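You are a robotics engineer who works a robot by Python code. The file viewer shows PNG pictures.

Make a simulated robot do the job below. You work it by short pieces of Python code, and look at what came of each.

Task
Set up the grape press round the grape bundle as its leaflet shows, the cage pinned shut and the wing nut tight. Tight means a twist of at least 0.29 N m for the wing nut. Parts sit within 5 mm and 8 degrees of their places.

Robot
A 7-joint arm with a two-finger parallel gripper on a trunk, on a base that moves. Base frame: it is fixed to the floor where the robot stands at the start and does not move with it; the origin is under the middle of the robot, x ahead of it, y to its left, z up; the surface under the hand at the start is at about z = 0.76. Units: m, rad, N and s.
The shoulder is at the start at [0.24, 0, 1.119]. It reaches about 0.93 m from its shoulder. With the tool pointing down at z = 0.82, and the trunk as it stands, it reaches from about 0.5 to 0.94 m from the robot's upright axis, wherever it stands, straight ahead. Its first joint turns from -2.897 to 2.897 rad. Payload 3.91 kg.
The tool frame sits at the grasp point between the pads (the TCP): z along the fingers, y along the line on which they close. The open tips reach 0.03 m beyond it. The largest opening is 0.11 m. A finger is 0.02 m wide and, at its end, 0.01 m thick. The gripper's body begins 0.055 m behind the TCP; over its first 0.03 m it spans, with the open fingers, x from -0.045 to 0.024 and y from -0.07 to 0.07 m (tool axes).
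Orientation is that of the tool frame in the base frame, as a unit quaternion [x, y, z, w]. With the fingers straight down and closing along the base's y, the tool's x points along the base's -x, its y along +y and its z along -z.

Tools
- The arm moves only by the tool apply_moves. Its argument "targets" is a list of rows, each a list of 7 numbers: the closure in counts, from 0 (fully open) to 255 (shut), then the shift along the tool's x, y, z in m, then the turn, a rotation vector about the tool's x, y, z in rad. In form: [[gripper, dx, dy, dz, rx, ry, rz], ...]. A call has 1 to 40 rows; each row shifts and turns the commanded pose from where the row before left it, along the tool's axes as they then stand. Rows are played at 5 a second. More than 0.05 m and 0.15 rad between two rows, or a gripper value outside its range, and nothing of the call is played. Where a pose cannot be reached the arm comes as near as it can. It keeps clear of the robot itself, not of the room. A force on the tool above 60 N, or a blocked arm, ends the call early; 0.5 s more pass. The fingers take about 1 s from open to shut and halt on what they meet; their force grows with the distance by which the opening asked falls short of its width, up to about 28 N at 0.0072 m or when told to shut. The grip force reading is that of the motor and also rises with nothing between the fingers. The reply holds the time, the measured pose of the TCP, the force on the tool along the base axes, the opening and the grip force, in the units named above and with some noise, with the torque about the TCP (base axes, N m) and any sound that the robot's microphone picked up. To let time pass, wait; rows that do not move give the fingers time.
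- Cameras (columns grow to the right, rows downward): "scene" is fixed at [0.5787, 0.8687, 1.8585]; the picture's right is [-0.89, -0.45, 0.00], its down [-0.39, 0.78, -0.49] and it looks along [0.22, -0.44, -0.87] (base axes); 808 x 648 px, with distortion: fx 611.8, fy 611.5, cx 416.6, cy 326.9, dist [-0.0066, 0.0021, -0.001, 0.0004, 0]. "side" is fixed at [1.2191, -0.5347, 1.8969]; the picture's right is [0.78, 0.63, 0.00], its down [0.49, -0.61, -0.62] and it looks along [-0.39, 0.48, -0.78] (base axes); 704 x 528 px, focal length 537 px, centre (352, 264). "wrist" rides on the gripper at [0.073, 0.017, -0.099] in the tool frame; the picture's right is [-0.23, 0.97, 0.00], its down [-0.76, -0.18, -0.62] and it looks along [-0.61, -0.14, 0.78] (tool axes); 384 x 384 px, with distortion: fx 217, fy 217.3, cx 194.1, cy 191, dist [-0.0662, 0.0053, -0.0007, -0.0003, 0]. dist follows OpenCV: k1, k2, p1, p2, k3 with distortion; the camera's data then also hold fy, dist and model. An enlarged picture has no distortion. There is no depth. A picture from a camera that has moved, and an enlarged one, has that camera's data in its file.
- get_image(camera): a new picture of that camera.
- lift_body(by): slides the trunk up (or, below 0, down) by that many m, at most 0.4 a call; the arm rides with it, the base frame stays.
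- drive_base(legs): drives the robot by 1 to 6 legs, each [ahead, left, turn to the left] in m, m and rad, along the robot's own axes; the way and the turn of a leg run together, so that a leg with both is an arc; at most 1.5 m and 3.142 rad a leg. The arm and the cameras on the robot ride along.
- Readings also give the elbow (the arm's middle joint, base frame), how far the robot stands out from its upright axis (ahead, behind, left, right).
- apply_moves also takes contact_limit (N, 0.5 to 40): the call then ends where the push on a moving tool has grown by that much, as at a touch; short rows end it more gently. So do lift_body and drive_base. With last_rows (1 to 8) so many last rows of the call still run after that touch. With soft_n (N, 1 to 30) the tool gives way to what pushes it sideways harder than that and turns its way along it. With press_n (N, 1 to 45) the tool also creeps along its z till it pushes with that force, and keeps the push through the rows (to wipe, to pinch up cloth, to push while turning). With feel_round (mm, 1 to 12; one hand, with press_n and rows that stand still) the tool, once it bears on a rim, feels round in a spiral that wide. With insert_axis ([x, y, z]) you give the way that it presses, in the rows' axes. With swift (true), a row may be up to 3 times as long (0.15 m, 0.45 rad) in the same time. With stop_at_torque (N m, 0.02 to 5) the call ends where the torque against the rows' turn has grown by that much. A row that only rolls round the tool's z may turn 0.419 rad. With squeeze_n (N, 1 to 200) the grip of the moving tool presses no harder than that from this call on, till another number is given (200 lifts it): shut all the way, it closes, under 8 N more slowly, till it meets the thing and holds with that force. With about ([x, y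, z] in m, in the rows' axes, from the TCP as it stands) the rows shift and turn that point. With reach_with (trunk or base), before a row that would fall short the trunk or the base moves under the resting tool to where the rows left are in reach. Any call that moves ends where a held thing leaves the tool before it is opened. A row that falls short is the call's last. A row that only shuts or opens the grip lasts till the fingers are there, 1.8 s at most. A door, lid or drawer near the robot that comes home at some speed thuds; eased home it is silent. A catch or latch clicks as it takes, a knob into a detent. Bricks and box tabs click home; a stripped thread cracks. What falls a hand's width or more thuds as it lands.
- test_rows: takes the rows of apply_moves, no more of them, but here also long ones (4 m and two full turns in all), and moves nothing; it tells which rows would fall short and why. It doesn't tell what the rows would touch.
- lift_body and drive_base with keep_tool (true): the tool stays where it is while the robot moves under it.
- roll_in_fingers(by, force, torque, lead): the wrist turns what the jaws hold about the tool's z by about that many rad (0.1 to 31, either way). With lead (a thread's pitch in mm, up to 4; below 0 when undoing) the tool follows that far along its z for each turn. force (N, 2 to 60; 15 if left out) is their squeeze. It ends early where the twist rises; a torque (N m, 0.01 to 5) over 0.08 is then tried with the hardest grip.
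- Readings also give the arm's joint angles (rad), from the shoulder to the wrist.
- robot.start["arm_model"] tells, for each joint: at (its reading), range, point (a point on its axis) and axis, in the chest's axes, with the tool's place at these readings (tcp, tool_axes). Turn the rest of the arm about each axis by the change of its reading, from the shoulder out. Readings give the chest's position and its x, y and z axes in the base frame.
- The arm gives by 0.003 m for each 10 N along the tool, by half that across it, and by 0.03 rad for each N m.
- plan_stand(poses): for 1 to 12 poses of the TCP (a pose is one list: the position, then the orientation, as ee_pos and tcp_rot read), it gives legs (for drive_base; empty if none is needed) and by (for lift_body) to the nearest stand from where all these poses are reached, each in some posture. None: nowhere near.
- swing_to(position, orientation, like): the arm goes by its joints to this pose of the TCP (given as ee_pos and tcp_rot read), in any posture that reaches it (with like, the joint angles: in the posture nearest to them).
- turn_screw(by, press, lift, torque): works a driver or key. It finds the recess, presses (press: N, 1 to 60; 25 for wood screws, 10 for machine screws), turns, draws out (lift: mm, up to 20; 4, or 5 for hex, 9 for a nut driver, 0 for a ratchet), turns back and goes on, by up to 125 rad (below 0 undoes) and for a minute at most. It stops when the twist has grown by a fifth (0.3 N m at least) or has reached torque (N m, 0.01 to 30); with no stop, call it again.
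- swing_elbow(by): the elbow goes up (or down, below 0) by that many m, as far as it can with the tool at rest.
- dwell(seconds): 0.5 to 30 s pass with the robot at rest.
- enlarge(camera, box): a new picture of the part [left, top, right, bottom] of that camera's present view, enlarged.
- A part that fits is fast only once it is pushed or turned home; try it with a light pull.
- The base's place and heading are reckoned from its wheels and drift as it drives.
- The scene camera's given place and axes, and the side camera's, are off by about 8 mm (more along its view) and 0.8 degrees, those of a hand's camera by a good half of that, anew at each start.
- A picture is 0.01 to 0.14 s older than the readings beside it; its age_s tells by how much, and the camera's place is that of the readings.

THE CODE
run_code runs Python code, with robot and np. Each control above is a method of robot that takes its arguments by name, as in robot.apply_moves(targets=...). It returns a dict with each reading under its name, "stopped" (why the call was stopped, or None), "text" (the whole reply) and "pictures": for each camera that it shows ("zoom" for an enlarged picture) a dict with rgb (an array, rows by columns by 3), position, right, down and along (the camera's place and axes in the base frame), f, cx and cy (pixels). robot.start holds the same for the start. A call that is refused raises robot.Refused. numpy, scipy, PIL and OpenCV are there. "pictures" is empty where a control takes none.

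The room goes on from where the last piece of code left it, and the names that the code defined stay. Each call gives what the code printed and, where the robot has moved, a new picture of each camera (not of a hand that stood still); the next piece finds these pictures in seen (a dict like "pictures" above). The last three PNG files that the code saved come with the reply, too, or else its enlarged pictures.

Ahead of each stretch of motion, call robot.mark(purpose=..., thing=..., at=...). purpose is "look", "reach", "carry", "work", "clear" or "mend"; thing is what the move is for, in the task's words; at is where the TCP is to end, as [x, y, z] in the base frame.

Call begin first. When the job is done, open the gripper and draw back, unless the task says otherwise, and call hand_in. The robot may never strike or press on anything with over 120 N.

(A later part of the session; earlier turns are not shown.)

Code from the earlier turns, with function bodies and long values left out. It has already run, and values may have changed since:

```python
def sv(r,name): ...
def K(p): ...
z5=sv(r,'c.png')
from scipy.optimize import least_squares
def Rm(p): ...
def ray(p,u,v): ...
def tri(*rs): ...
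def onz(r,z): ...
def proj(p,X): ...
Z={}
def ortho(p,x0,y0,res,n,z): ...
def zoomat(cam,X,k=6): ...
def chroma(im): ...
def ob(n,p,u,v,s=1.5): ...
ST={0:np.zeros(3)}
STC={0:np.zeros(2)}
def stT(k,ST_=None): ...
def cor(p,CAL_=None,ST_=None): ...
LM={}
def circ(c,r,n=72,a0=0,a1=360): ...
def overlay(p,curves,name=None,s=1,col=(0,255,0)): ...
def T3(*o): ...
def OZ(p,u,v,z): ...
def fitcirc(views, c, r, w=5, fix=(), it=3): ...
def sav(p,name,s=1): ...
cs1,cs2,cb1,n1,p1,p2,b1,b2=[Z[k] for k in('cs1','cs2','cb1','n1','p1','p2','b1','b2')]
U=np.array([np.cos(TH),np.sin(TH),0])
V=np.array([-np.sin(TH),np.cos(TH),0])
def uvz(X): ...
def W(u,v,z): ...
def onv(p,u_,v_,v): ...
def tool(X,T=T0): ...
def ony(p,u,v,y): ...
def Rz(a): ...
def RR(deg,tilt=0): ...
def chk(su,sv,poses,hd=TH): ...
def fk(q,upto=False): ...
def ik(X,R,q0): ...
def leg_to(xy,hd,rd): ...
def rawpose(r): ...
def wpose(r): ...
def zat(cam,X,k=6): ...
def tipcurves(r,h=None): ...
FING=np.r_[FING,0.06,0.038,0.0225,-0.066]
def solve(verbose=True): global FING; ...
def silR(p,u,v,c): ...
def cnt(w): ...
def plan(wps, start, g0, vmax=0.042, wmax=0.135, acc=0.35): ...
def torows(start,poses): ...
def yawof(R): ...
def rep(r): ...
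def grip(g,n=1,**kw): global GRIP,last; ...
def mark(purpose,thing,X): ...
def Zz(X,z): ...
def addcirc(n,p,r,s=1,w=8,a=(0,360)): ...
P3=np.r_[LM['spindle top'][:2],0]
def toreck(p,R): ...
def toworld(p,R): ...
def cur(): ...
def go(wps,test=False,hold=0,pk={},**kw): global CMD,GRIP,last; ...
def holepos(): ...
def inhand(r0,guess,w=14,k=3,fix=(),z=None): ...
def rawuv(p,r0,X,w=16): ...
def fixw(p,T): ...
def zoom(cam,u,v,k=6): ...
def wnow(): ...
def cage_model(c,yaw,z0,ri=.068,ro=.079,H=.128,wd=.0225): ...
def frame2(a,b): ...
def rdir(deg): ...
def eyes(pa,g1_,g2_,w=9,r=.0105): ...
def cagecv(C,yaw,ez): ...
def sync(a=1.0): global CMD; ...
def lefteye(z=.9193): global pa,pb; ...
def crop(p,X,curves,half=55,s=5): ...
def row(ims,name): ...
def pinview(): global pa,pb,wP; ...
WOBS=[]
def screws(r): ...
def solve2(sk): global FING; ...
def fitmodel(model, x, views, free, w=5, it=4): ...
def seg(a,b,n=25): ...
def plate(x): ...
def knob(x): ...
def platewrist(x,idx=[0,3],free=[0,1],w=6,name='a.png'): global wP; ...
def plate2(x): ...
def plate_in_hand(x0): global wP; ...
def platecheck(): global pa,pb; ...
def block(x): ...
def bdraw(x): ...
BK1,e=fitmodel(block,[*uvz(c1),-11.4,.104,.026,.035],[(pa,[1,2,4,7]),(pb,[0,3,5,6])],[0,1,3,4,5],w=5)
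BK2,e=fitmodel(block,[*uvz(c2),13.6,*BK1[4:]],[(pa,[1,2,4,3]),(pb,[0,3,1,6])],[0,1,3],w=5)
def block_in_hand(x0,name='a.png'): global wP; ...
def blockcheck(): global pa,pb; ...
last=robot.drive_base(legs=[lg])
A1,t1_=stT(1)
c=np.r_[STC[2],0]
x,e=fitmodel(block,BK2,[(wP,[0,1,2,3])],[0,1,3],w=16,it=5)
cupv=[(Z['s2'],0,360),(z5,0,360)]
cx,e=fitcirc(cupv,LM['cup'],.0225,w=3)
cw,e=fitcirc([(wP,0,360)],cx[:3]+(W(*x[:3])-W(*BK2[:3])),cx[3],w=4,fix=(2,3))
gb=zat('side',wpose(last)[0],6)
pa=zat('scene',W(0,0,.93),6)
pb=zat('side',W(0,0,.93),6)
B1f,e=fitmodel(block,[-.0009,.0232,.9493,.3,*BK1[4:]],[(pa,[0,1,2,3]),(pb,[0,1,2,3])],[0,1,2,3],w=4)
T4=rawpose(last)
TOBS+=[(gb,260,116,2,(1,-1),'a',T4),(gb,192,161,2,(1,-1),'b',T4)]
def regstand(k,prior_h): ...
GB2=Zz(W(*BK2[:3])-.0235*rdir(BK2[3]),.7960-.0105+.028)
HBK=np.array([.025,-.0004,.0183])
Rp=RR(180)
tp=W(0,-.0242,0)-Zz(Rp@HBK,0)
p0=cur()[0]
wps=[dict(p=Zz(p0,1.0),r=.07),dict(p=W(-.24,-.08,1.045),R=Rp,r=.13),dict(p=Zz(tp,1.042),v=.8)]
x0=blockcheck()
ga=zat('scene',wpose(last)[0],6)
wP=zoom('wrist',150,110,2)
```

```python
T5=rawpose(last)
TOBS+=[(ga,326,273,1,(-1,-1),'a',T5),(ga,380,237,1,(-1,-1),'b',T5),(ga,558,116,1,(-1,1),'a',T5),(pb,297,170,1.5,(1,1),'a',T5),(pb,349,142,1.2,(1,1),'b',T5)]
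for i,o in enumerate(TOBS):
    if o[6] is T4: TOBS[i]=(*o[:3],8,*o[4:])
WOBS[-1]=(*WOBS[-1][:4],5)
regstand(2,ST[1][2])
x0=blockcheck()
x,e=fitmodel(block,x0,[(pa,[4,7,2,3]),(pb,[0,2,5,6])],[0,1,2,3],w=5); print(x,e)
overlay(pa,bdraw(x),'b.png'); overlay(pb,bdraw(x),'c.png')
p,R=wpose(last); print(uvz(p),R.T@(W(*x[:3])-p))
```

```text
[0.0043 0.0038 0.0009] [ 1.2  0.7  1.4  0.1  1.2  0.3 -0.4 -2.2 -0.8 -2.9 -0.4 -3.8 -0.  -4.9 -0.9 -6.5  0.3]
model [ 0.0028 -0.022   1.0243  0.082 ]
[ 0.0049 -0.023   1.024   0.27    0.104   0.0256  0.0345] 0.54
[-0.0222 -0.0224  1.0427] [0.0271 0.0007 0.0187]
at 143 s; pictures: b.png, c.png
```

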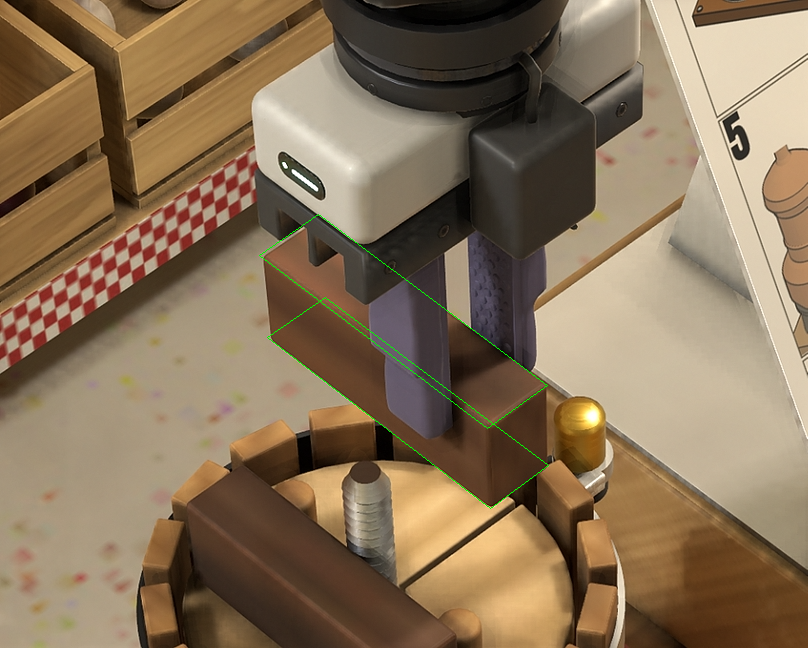

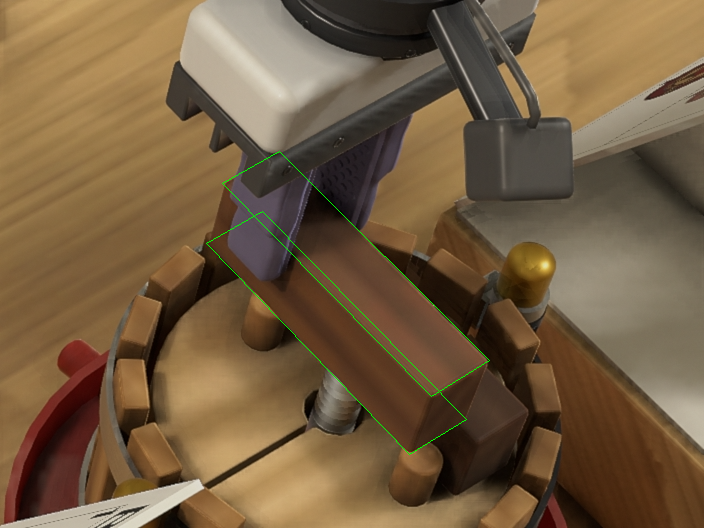

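```python
HBK=R.T@(W(*x[:3])-p)
sync(.5)
t=W(-.0005,-.0248,0)-Zz(RR(180)@HBK,0)
go([dict(p=Zz(t,1.034),R=RR(179.9),r=.004),dict(p=Zz(t,.995),v=.4)],hold=1)
x0=blockcheck()
x,e=fitmodel(block,x0,[(pa,[4,7,2,3]),(pb,[0,2,5,6])],[0,1,2,3],w=4); print(x,e)
overlay(pa,bdraw(x),'b.png'); overlay(pb,bdraw(x),'c.png')
```

```text
t 144.0 uvz [-0.0273 -0.0245  0.9946] yaw -179.94 lean(u,v) 0.15 -0.21 F [ 0.  -0.7 -0.1] T [ 0.016 -0.016 -0.03 ] w 0.025 gf 28.0 stop None
  q [0.248, 1.782, -1.614, 1.361, -1.36, 1.574, 1.105] elbow [-0.22 -0.34  1.19] ["joints allow a turn about the tool's z of: [1.92, -4.014]"]
  err mm [ 0.3 -0.4 -0.4]
model [-0.0001 -0.0252  0.976   0.064 ]
[-0.0002 -0.0258  0.9763  0.317   0.104   0.0256  0.0345] 0.44
at 144 s; pictures: scene, wrist, side, b.png, c.png
```

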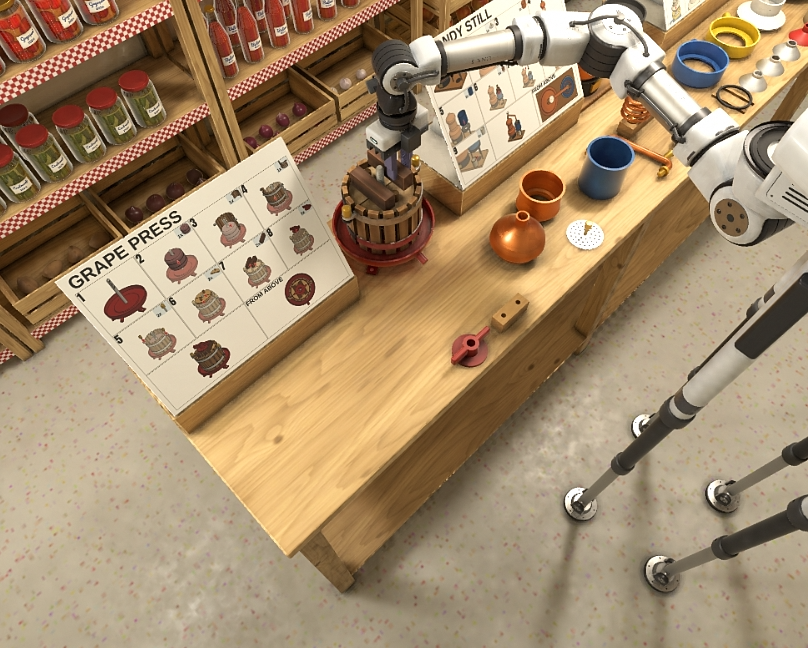

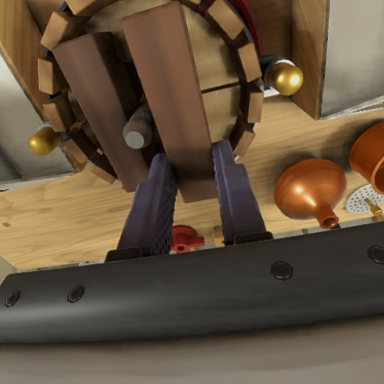

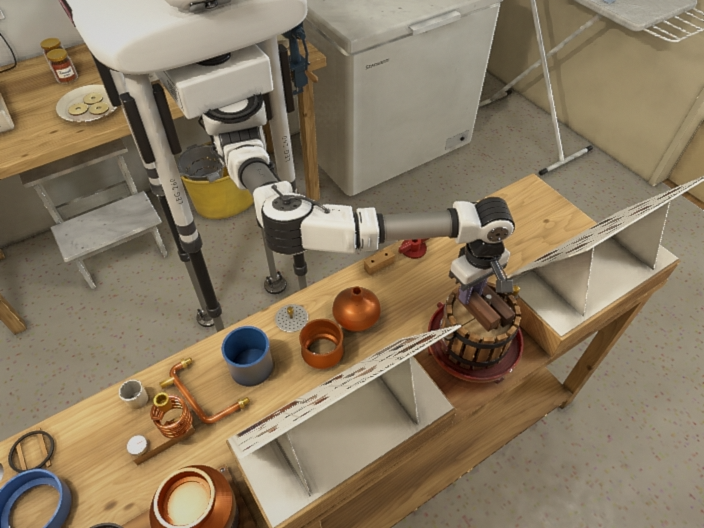

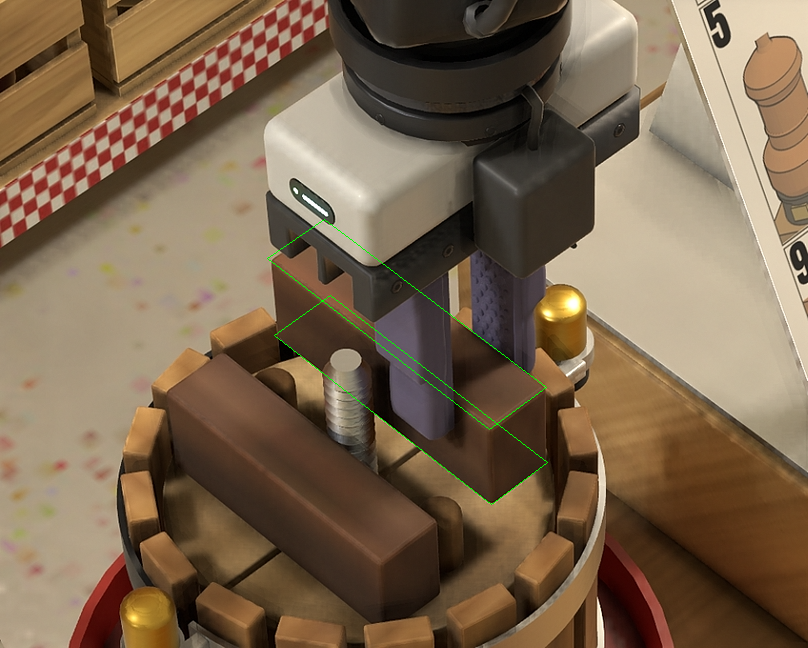

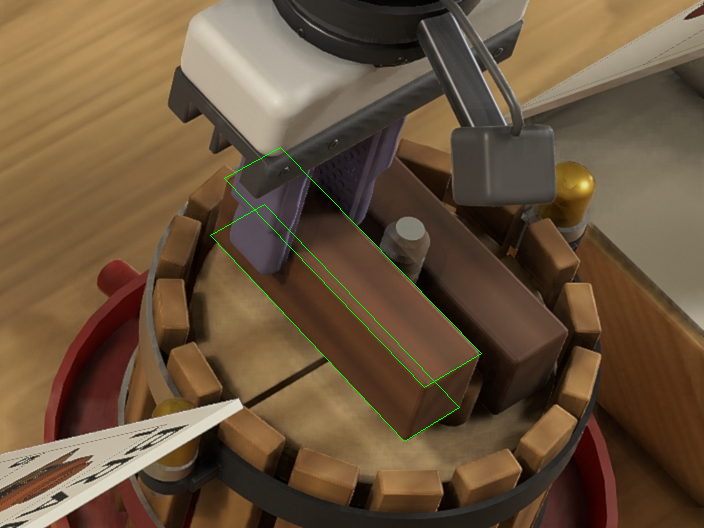

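```python
t=cur()[0]+.0012*V
go([dict(p=Zz(t,.992),r=.001),dict(p=Zz(t,.966))],contact_limit=4)
x0=blockcheck()
x,e=fitmodel(block,x0,[(pa,[2,3]),(pb,[0,2,5,6])],[0,1,2,3],w=4); print(x,e)
overlay(pa,bdraw(x),'b.png'); overlay(pb,bdraw(x),'c.png')
def nut(x):
    u,v,z,yaw,Rh,Rb,Rf,hf,Lw,tw,dz=x; c=W(u,v,z); e=rdir(yaw+90); t=rdir(yaw); w=c-[0,0,dz]
    return [circ(c,Rh,50),circ(c,Rb,30),circ(c-[0,0,hf],Rf,70)]+[seg(w+s*.021*e+k*tw/2*t,w+s*(Lw-.004)*e+k*tw/2*t,15) for s in(1,-1) for k in(1,-1)]
def ndraw(x):
    u,v,z,yaw,Rh,Rb,Rf,hf,Lw,tw,dz=x; c=W(u,v,z); e=rdir(yaw+90)*Lw; t=rdir(yaw)*tw/2; w=c-[0,0,dz]
    return nut(x)[:3]+[np.array([w+e+t,w+e-t,w-e-t,w-e+t,w+e+t])]
NT,e=fitmodel(nut,[*uvz(LM['nut']),-.7,.016,.0085,.036,.029,.0525,.011,.001],[(n1,[0,1,2]),(b2,[0,1])],[0,1,2,4,5,6,7],w=4); print(NT,e)
pn=zat('scene',LM['nut'],6); pm=zat('side',LM['nut'],6)
row([crop(pn,LM['nut'],ndraw(NT),150,2),crop(b2,LM['nut']-[0,0,.02],ndraw(NT),100,3)],'a.png')
```

```text
t 145.9 uvz [-0.0271 -0.0244  0.9703] yaw -179.94 lean(u,v) 0.04 -0.23 F [-0.2  0.   0.4] T [ 0.013 -0.006  0.01 ] w 0.025 gf 28.5 stop stopped in row 3: the force on the tool changed by as much as was asked; the commanded pose now lies on the row's line, as far along as the tool got
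  q [0.246, 1.751, -1.642, 1.372, -1.384, 1.539, 1.114] elbow [-0.22 -0.34  1.18] ["joints allow a turn about the tool's z of: [1.92, -4.014]", "stopped in row 3: the force on the tool changed by as much as was asked; the commanded pose now lies on the row's line, as far along as the tool got"]
  err mm [ 0.5 -1.4  4.3]
model [-0.     -0.0251  0.9516  0.0638]
[-0.0003 -0.0242  0.9516  0.107   0.104   0.0256  0.0345] 0.31
[-0.3284  0.0734  0.7973 -0.7     0.016   0.0085  0.036   0.0293  0.0525  0.011   0.001 ] 0.25
at 146 s; pictures: scene, wrist, side, b.png, c.png, a.png
```

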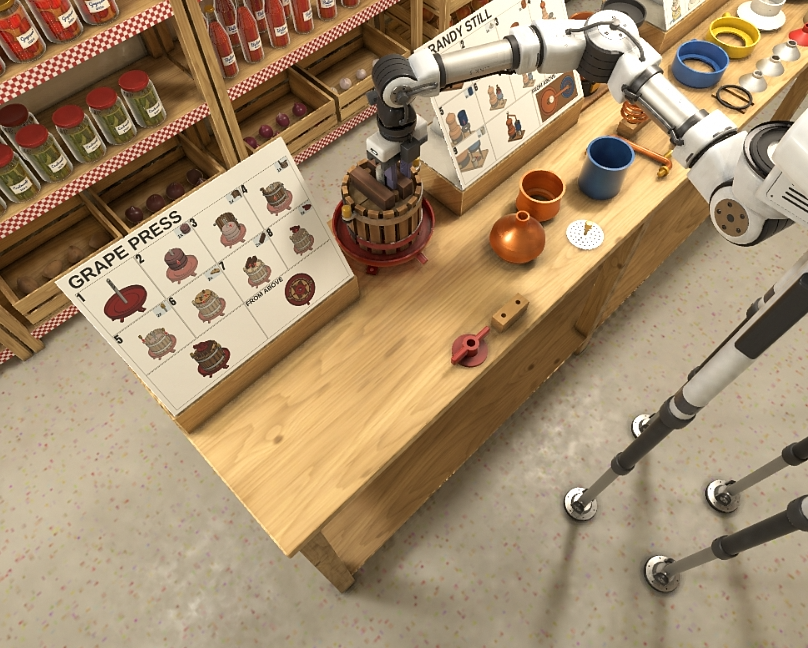

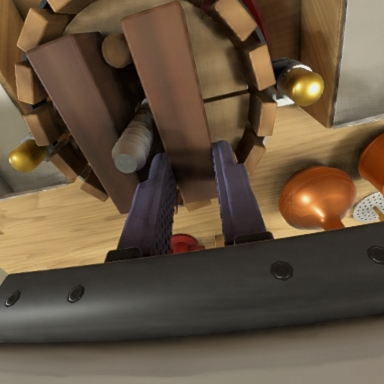

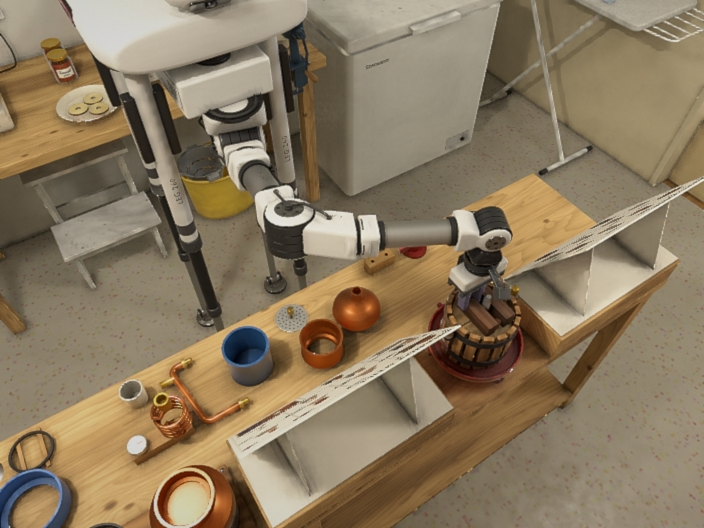

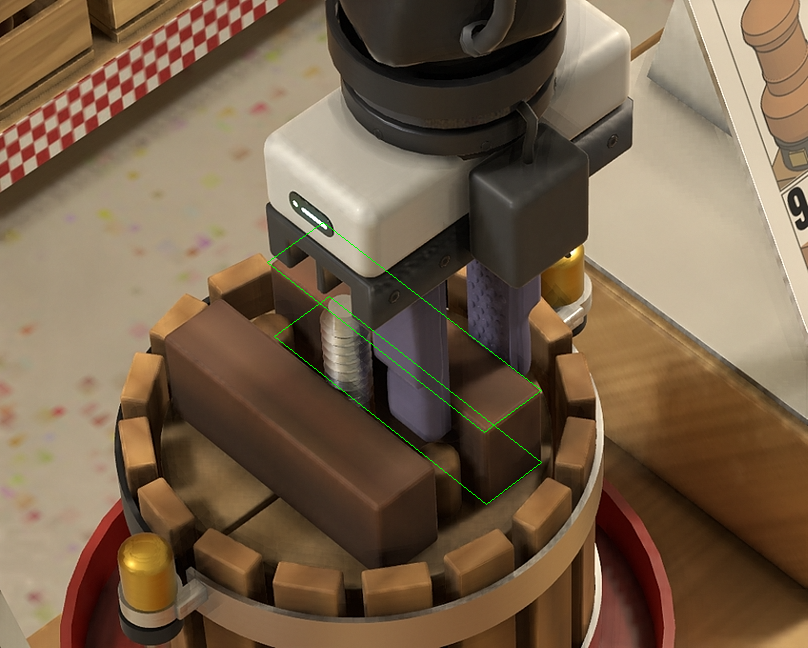

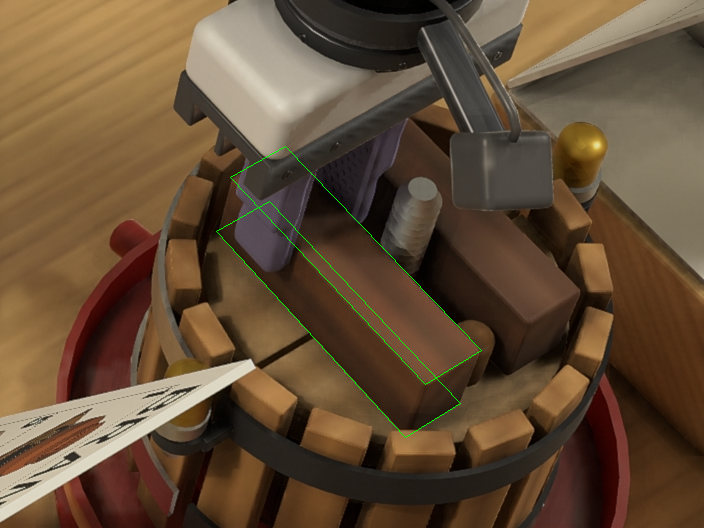

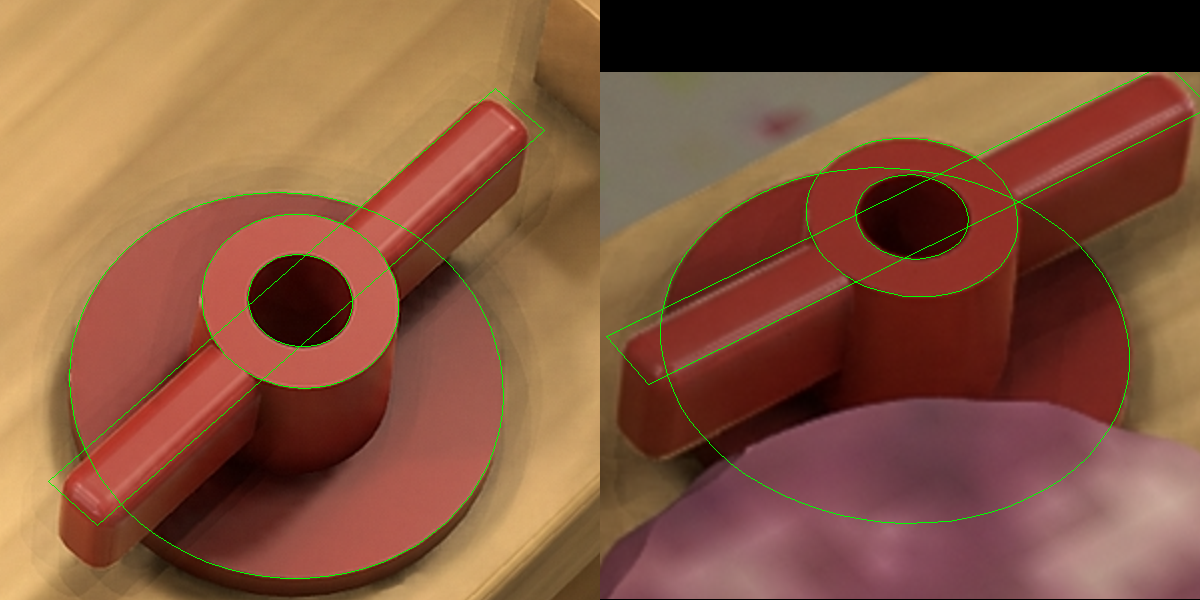

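```python
NT[8]=.051
mark('clear','second block',W(-.027,-.024,1.02))
grip(cnt(.032))
CMD=None; sync()
GN=Zz(W(*NT[:3]),.8045); p0=cur()[0]
wps=[dict(p=Zz(p0,1.02),r=.025),dict(p=W(-.16,0,1.01),R=RR(205),r=.07),dict(p=Zz(GN,.875),R=RR(-90+NT[3]),g=cnt(.052),r=.035),dict(p=GN,v=.5)]
rows=go(wps,test=True)
mark('reach','wing nut',GN)
go(wps,hold=1); print(uvz(GN))
def nut_in_hand(x0,free=[0,1],w=14):
    global wP
    wP=zat('wrist',W(*x0[:3]),3)
    x,e=fitmodel(nut,x0,[(wP,[0,1])],free,w=w,it=5); overlay(wP,ndraw(x),'a.png',2)
    p,R=wpose(last); H=R.T@(W(*x[:3])-p); print(x[:4],e,'in tool',H); return H
HN=nut_in_hand(NT)
pa=zat('scene',W(0,0,.93),6); pb=zat('side',W(0,0,.93),6); sav(pa,'b.png')
for x0 in (B1f,[-.0003,-.0242,.9512,.1,*BK1[4:]]):
    x,e=fitmodel(block,x0,[(pa,[0,1,2,3]),(pb,[0,1,2,3])],[0,1,2,3],w=3); print(x,e)
print(fitcirc([(pa,0,360),(pb,0,360)],Zz(P3,.9785),.005,w=3),P3)
```

```text
t 146.7 uvz [-0.0271 -0.0244  0.9703] yaw -179.94 lean(u,v) 0.04 -0.23 F [-0.1 -0.3  0.1] T [-0.019 -0.006 -0.01 ] w 0.0321 gf 0.0 stop None
  q [0.246, 1.751, -1.642, 1.372, -1.384, 1.539, 1.114] elbow [-0.22 -0.34  1.18] ['mean force: [0.04, 0.29, 0.08]', "joints allow a turn about the tool's z of: [1.92, -4.014]"]
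18 every row is in reach
t 150.6 uvz [-0.3291  0.0774  0.8049] yaw -91.03 lean(u,v) 0.18 -0.14 F [0.1 0.3 0.6] T [-0.035  0.01  -0.02 ] w 0.0513 gf 0.0 stop None
  q [0.017, 1.55, -1.85, 2.023, -1.716, 1.332, 0.469] elbow [-0.21 -0.26  1.1 ] ["joints allow a turn about the tool's z of: [2.618, -3.491]"]
  err mm [-0.7  4.   0.4]
[-0.3284  0.0734  0.8045]
[-0.3274  0.0724  0.7973 -0.7   ] 1.17 in tool [-0.0049  0.0017  0.0076]
[0.0003 0.0228 0.9513 0.2022 0.104  0.0256 0.0345] 0.62
[-0.0002 -0.024   0.9512  0.394   0.104   0.0256  0.0345] 0.52
(array([1.0358, 0.1506, 0.9782, 0.005 ]), 0.54) [1.0357 0.1502 0.    ]
at 151 s; pictures: scene, wrist, side, a.png, b.png
```

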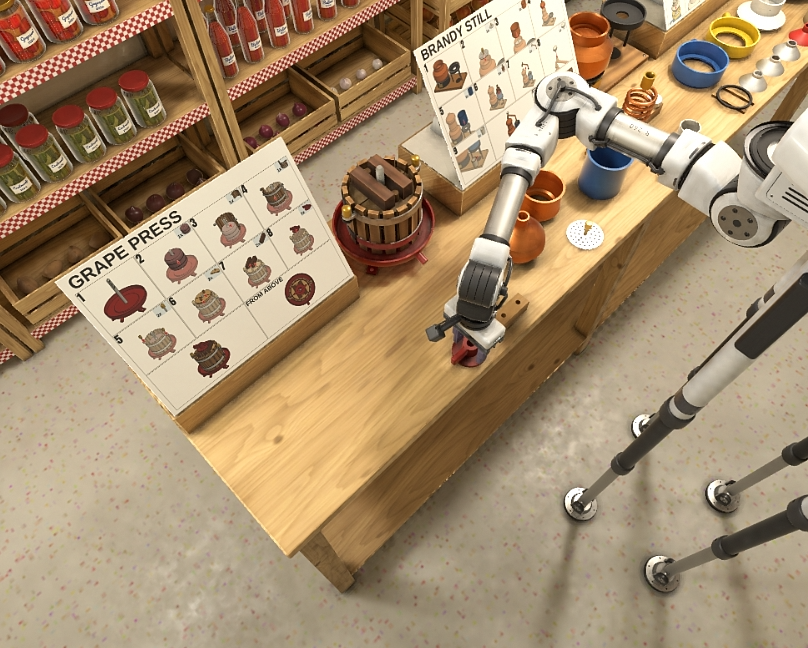

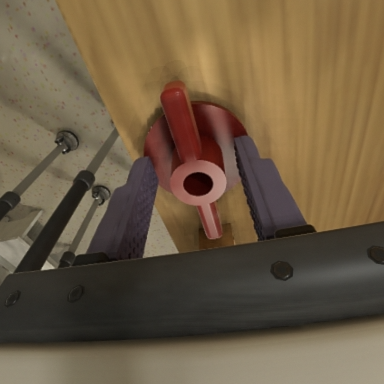

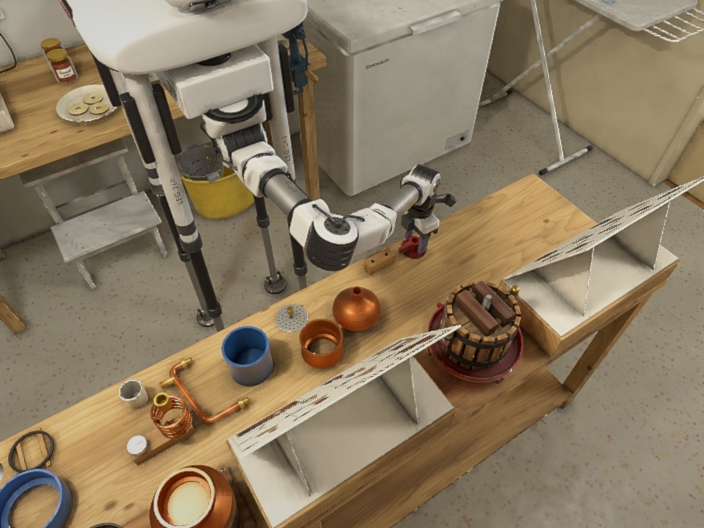

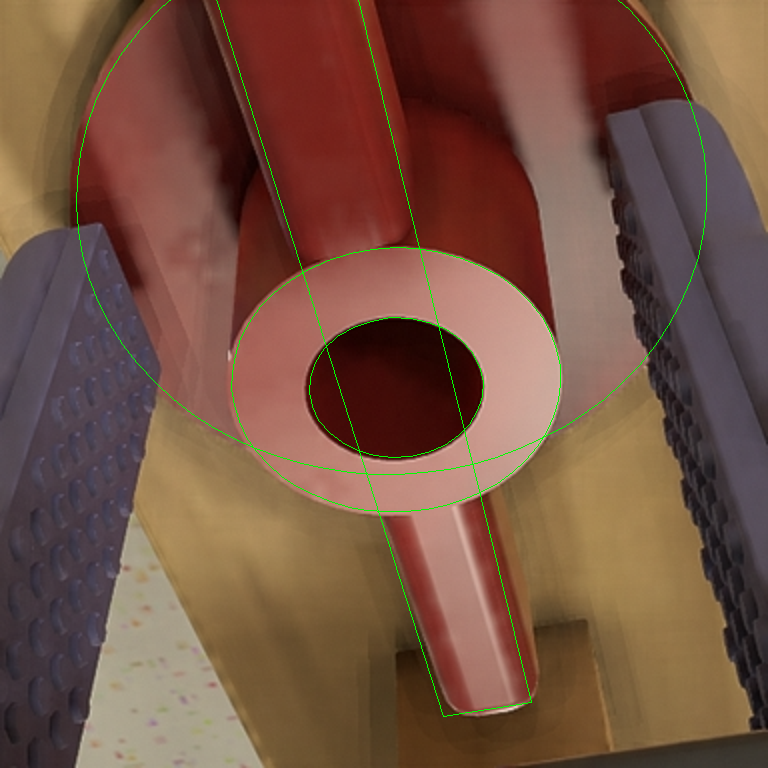

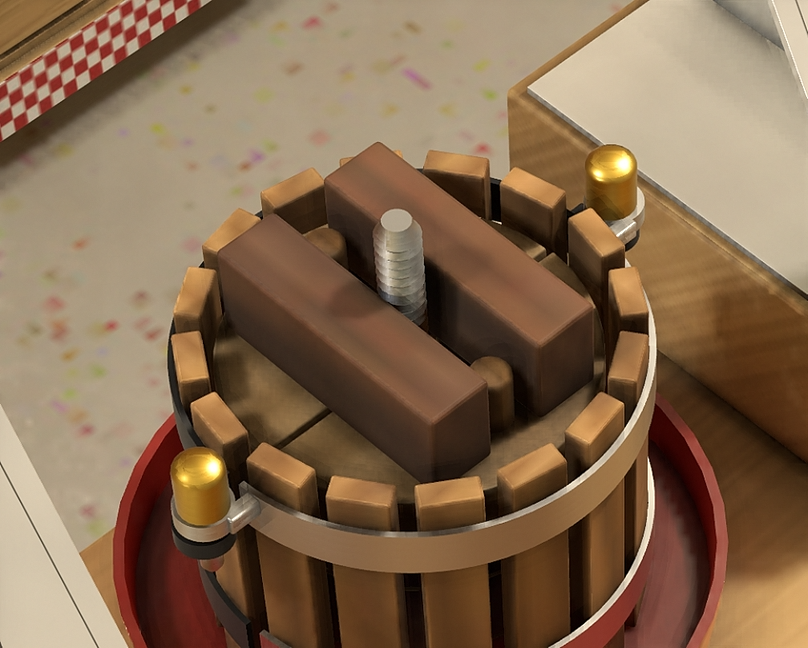

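```python
HN=nut_in_hand(NT,[0,1,2]); p,R=wpose(last)
sync(1.0)
d=R@np.array([HN[0],HN[1],0])
go([dict(p=p+d,R=RR(-90+NT[3]),g=cnt(.042),v=.1)],hold=1)
HN=nut_in_hand(NT,[0,1,2])
```

```text
[-0.3273  0.0737  0.7993 -0.7   ] 0.22 in tool [-0.0036  0.0018  0.0056]
t 151.6 uvz [-0.3286  0.0723  0.8027] yaw -90.55 lean(u,v) -0.21 0.30 F [ 0.  -0.1 -0.3] T [ 0.054 -0.003  0.01 ] w 0.0413 gf 0.0 stop None
  q [0.035, 1.548, -1.854, 2.03, -1.717, 1.323, 0.452] elbow [-0.21 -0.26  1.1 ] ["joints allow a turn about the tool's z of: [2.618, -3.316]"]
  err mm [-1.2 -1.5 -2.2]
[-0.3286  0.0724  0.7984 -0.7   ] 0.24 in tool [0.0001 0.     0.0043]
at 152 s; pictures: scene, wrist, side, a.png
```

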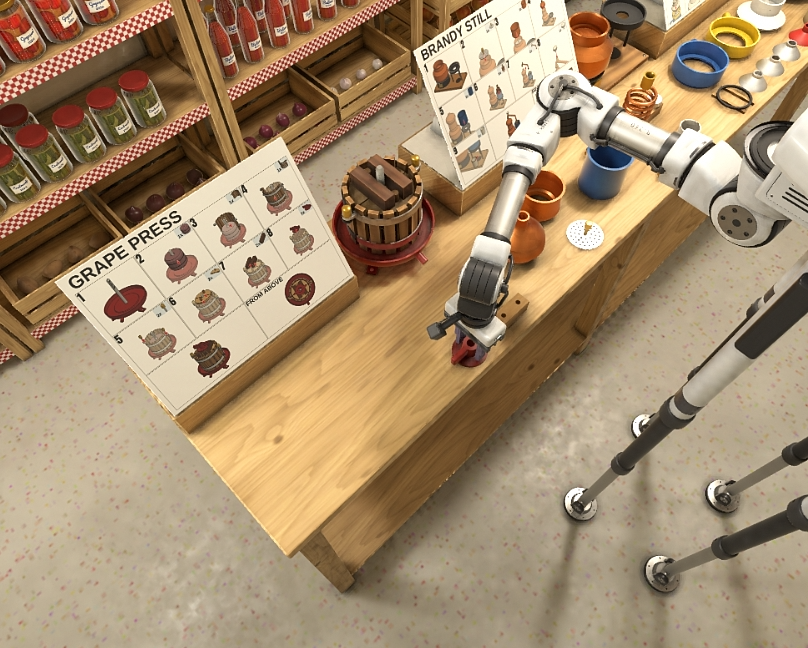

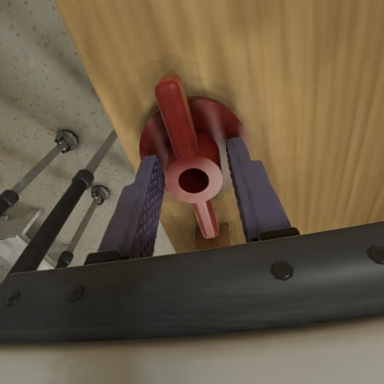

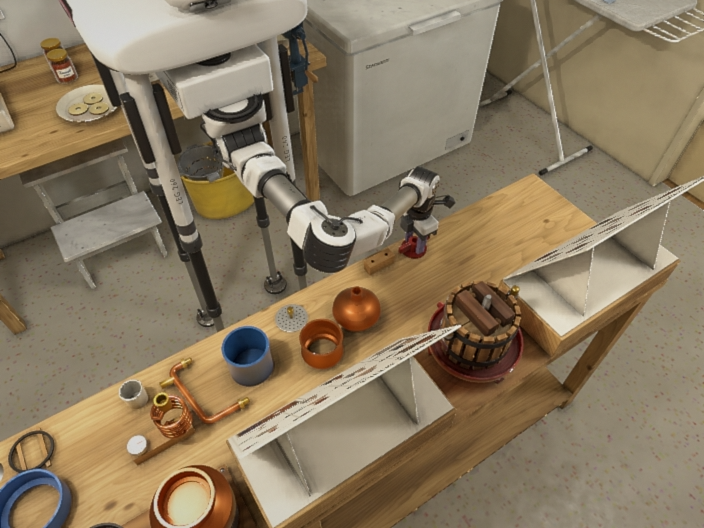

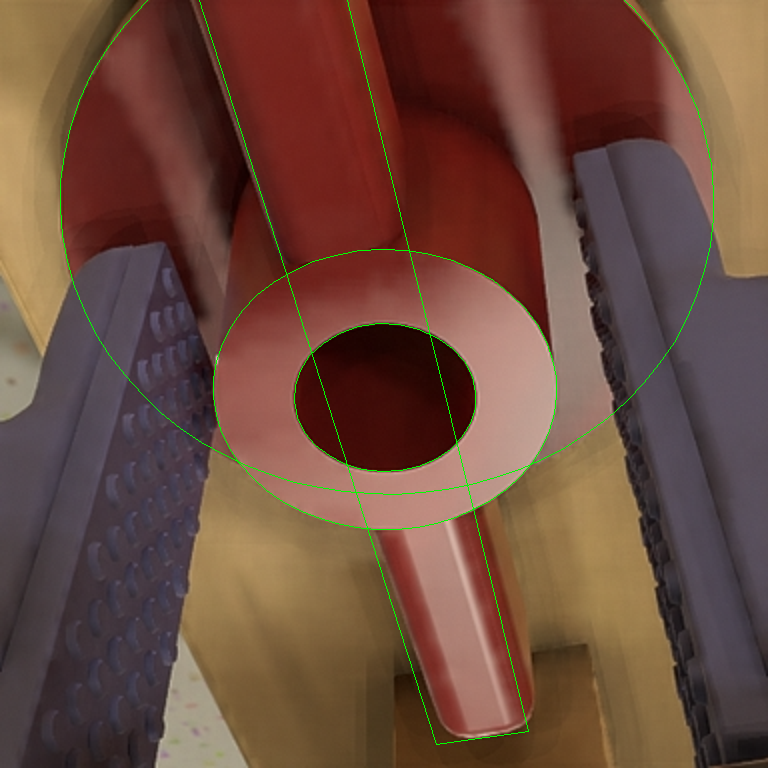

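```python
grip(255)
HN=nut_in_hand(NT,[0,1,2],w=6); YN=NT[3]-yawof(wpose(last)[1])
SP=np.array([1.0358,.1504,0]); Y0=42
sync(.5); p0=cur()[0]
wps=[dict(p=Zz(p0,.87),R=RR(-85),r=.04),dict(p=W(-.17,.02,1.035),R=RR(-15),r=.07),dict(p=Zz(SP,1.04),R=RR(Y0),r=.015),dict(p=Zz(SP,1.0265),v=.4)]
rows=go(wps,test=True)
mark('carry','wing nut',Zz(SP,1.015))
go(wps,hold=1)
def nutcheck(views=([0,2],[2]),free=[0,1,2],w=6):
    global pa,pb
    p,R=wpose(last); C=p+R@HN; x0=np.r_[uvz(C),yawof(R)+YN,NT[4:]]; print('model',x0[:4])
    pa=zat('scene',C-[0,0,.03],6); pb=zat('side',C-[0,0,.03],6)
    return x0
x0=nutcheck()
row([crop(pa,W(*x0[:3])-[0,0,.025],ndraw(x0),180,2),crop(pb,W(*x0[:3])-[0,0,.025],ndraw(x0),180,2)],'b.png')
```

```text
t 152.4 uvz [-0.3285  0.0723  0.8028] yaw -90.55 lean(u,v) -0.21 0.30 F [-0.8 -0.2  0.2] T [0.035 0.022 0.   ] w 0.0328 gf 27.8 stop None
  q [0.035, 1.548, -1.854, 2.03, -1.717, 1.323, 0.452] elbow [-0.21 -0.26  1.1 ] ['mean force: [-0.09, -0.13, 0.02]', "joints allow a turn about the tool's z of: [2.618, -3.316]"]
[-0.3285  0.0724  0.7985 -0.7   ] 0.23 in tool [0.0001 0.     0.0043]
21 every row is in reach
t 157.1 uvz [0.0011 0.0012 1.0225] yaw 42.15 lean(u,v) 0.08 0.31 F [-0.4  0.3 -2.7] T [-0.032  0.     0.01 ] w 0.0328 gf 28.5 stop None
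  q [0.12, 1.712, -1.47, 1.14, -1.482, 1.716, -2.843] elbow [-0.22 -0.29  1.17] ["joints allow a turn about the tool's z of: [5.934, 0.0]"]
  err mm [ 1.   0.9 -4. ]
model [  0.001    0.0011   1.0182 132.0062]
at 157 s; pictures: scene, wrist, side, a.png, b.png
```

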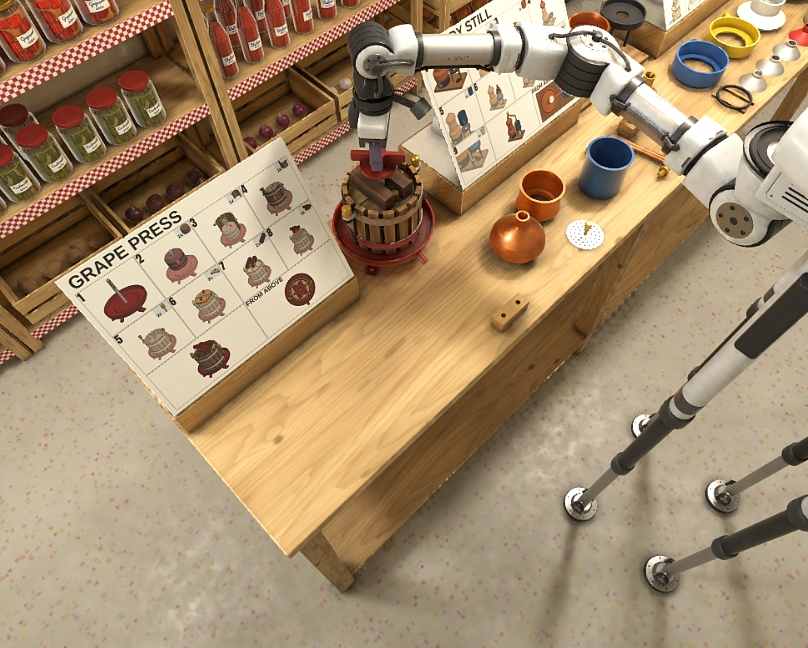

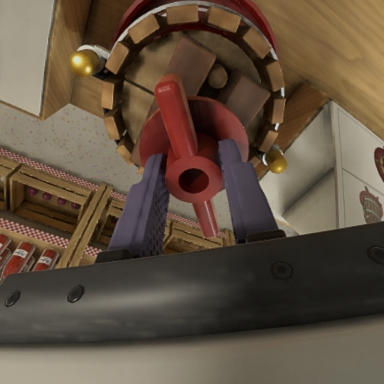

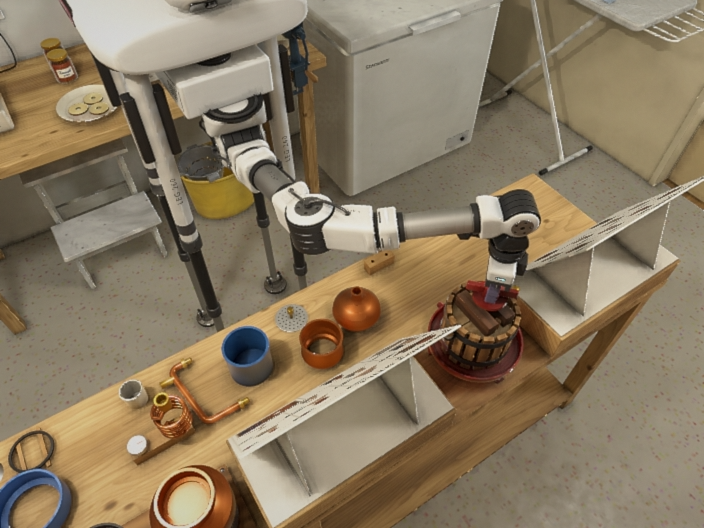

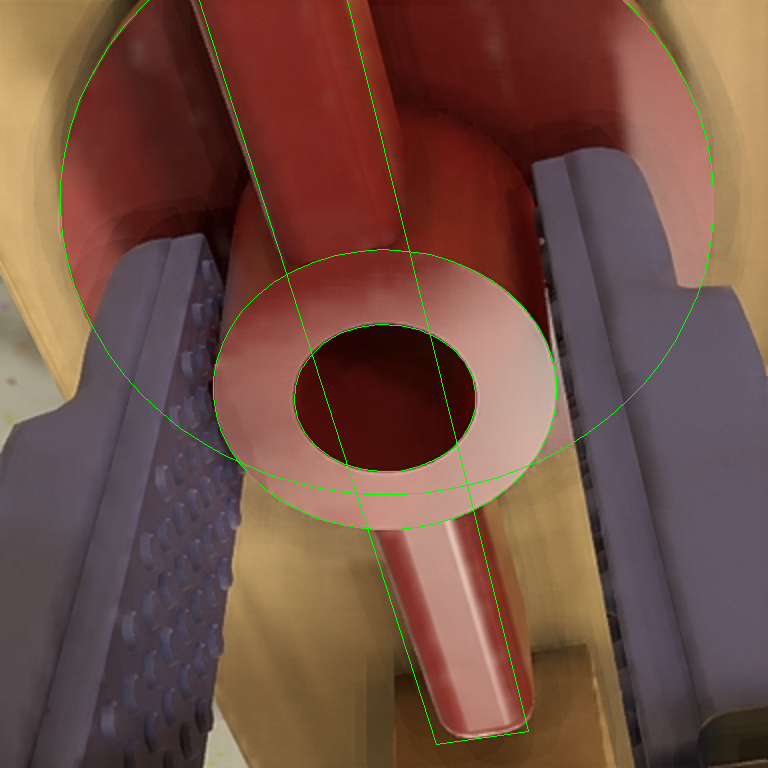

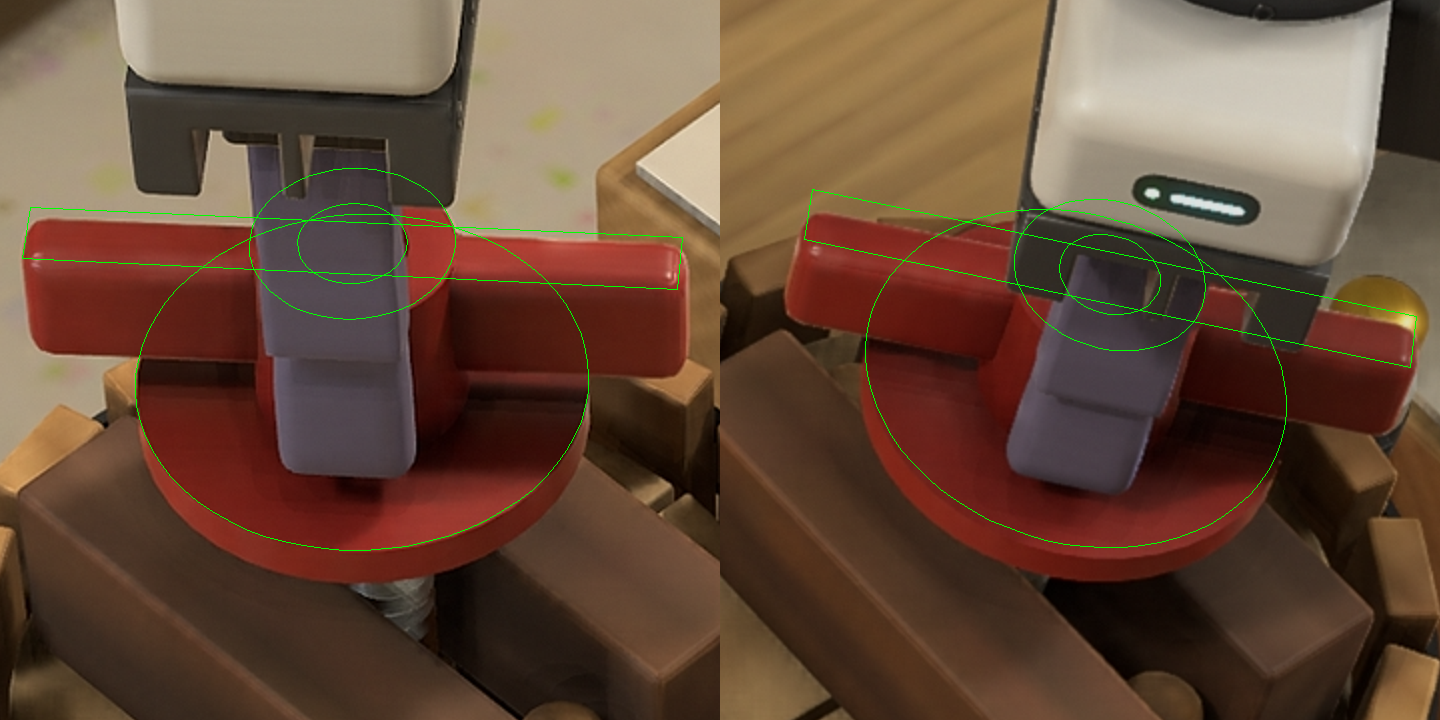

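```python
def flange(z,w=6):
    c,e=fitcirc([(pa,20,205),(pb,-140,10)],Zz(wpose(last)[0],z),.036,w=w,fix=(3,),it=4); print('flange top',uvz(c[:3]),e); return c[:3]
c=flange(x0[2]-.0293-.001,w=3)
row([crop(pa,c,[circ(c,.036),circ(c-[0,0,.0065],.036)],140,2),crop(pb,c,[circ(c,.036),circ(c-[0,0,.0065],.036)],140,2)],'b.png'); print(uvz(SP))
```

```text
flange top [0.0019 0.0005 0.9874] 0.49
[0.     0.0002 0.    ]
at 157 s; pictures: b.png
```

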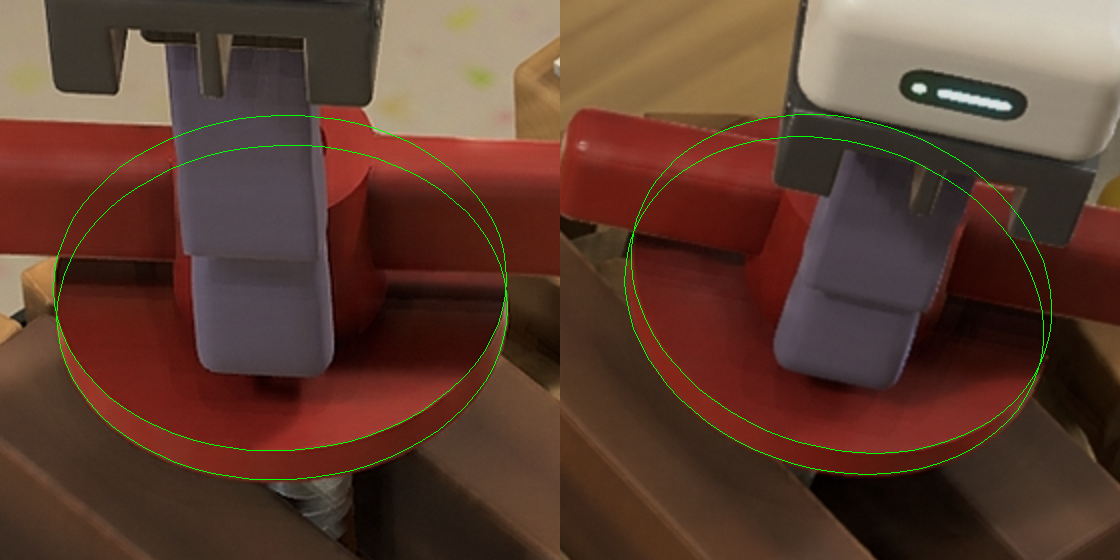

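```python
c0=cur()[0]; t=c0-.0018*U-.0003*V
go([dict(p=Zz(t,c0[2]-.001),r=.0005,v=.1),dict(p=Zz(t,c0[2]-.024),v=.06)],contact_limit=4)
x0=nutcheck(); c=flange(x0[2]-.0293-.0015,w=4)
row([crop(pa,c,[circ(c,.036),circ(c-[0,0,.0065],.036)],180,2),crop(pb,c,[circ(c,.036),circ(c-[0,0,.0065],.036)],180,2)],'b.png')
```

```text
t 159.3 uvz [-0.0004  0.001   1.0095] yaw 42.02 lean(u,v) -0.07 0.35 F [-0.8 -0.6 -2.8] T [0.099 0.117 0.01 ] w 0.0328 gf 27.9 stop stopped in row 8: the force on the tool changed by as much as was asked; the commanded pose now lies on the row's line, as far along as the tool got
  q [0.129, 1.695, -1.48, 1.161, -1.489, 1.698, -2.834] elbow [-0.21 -0.29  1.16] ["joints allow a turn about the tool's z of: [5.934, -0.175]", "stopped in row 8: the force on the tool changed by as much as was asked; the commanded pose now lies on the row's line, as far along as the tool got"]
  err mm [1.3 1.1 7. ]
model [ -0.0005   0.0009   1.0052 131.8703]
flange top [0.0002 0.0005 0.9748] 0.6
at 159 s; pictures: scene, wrist, side, b.png
```

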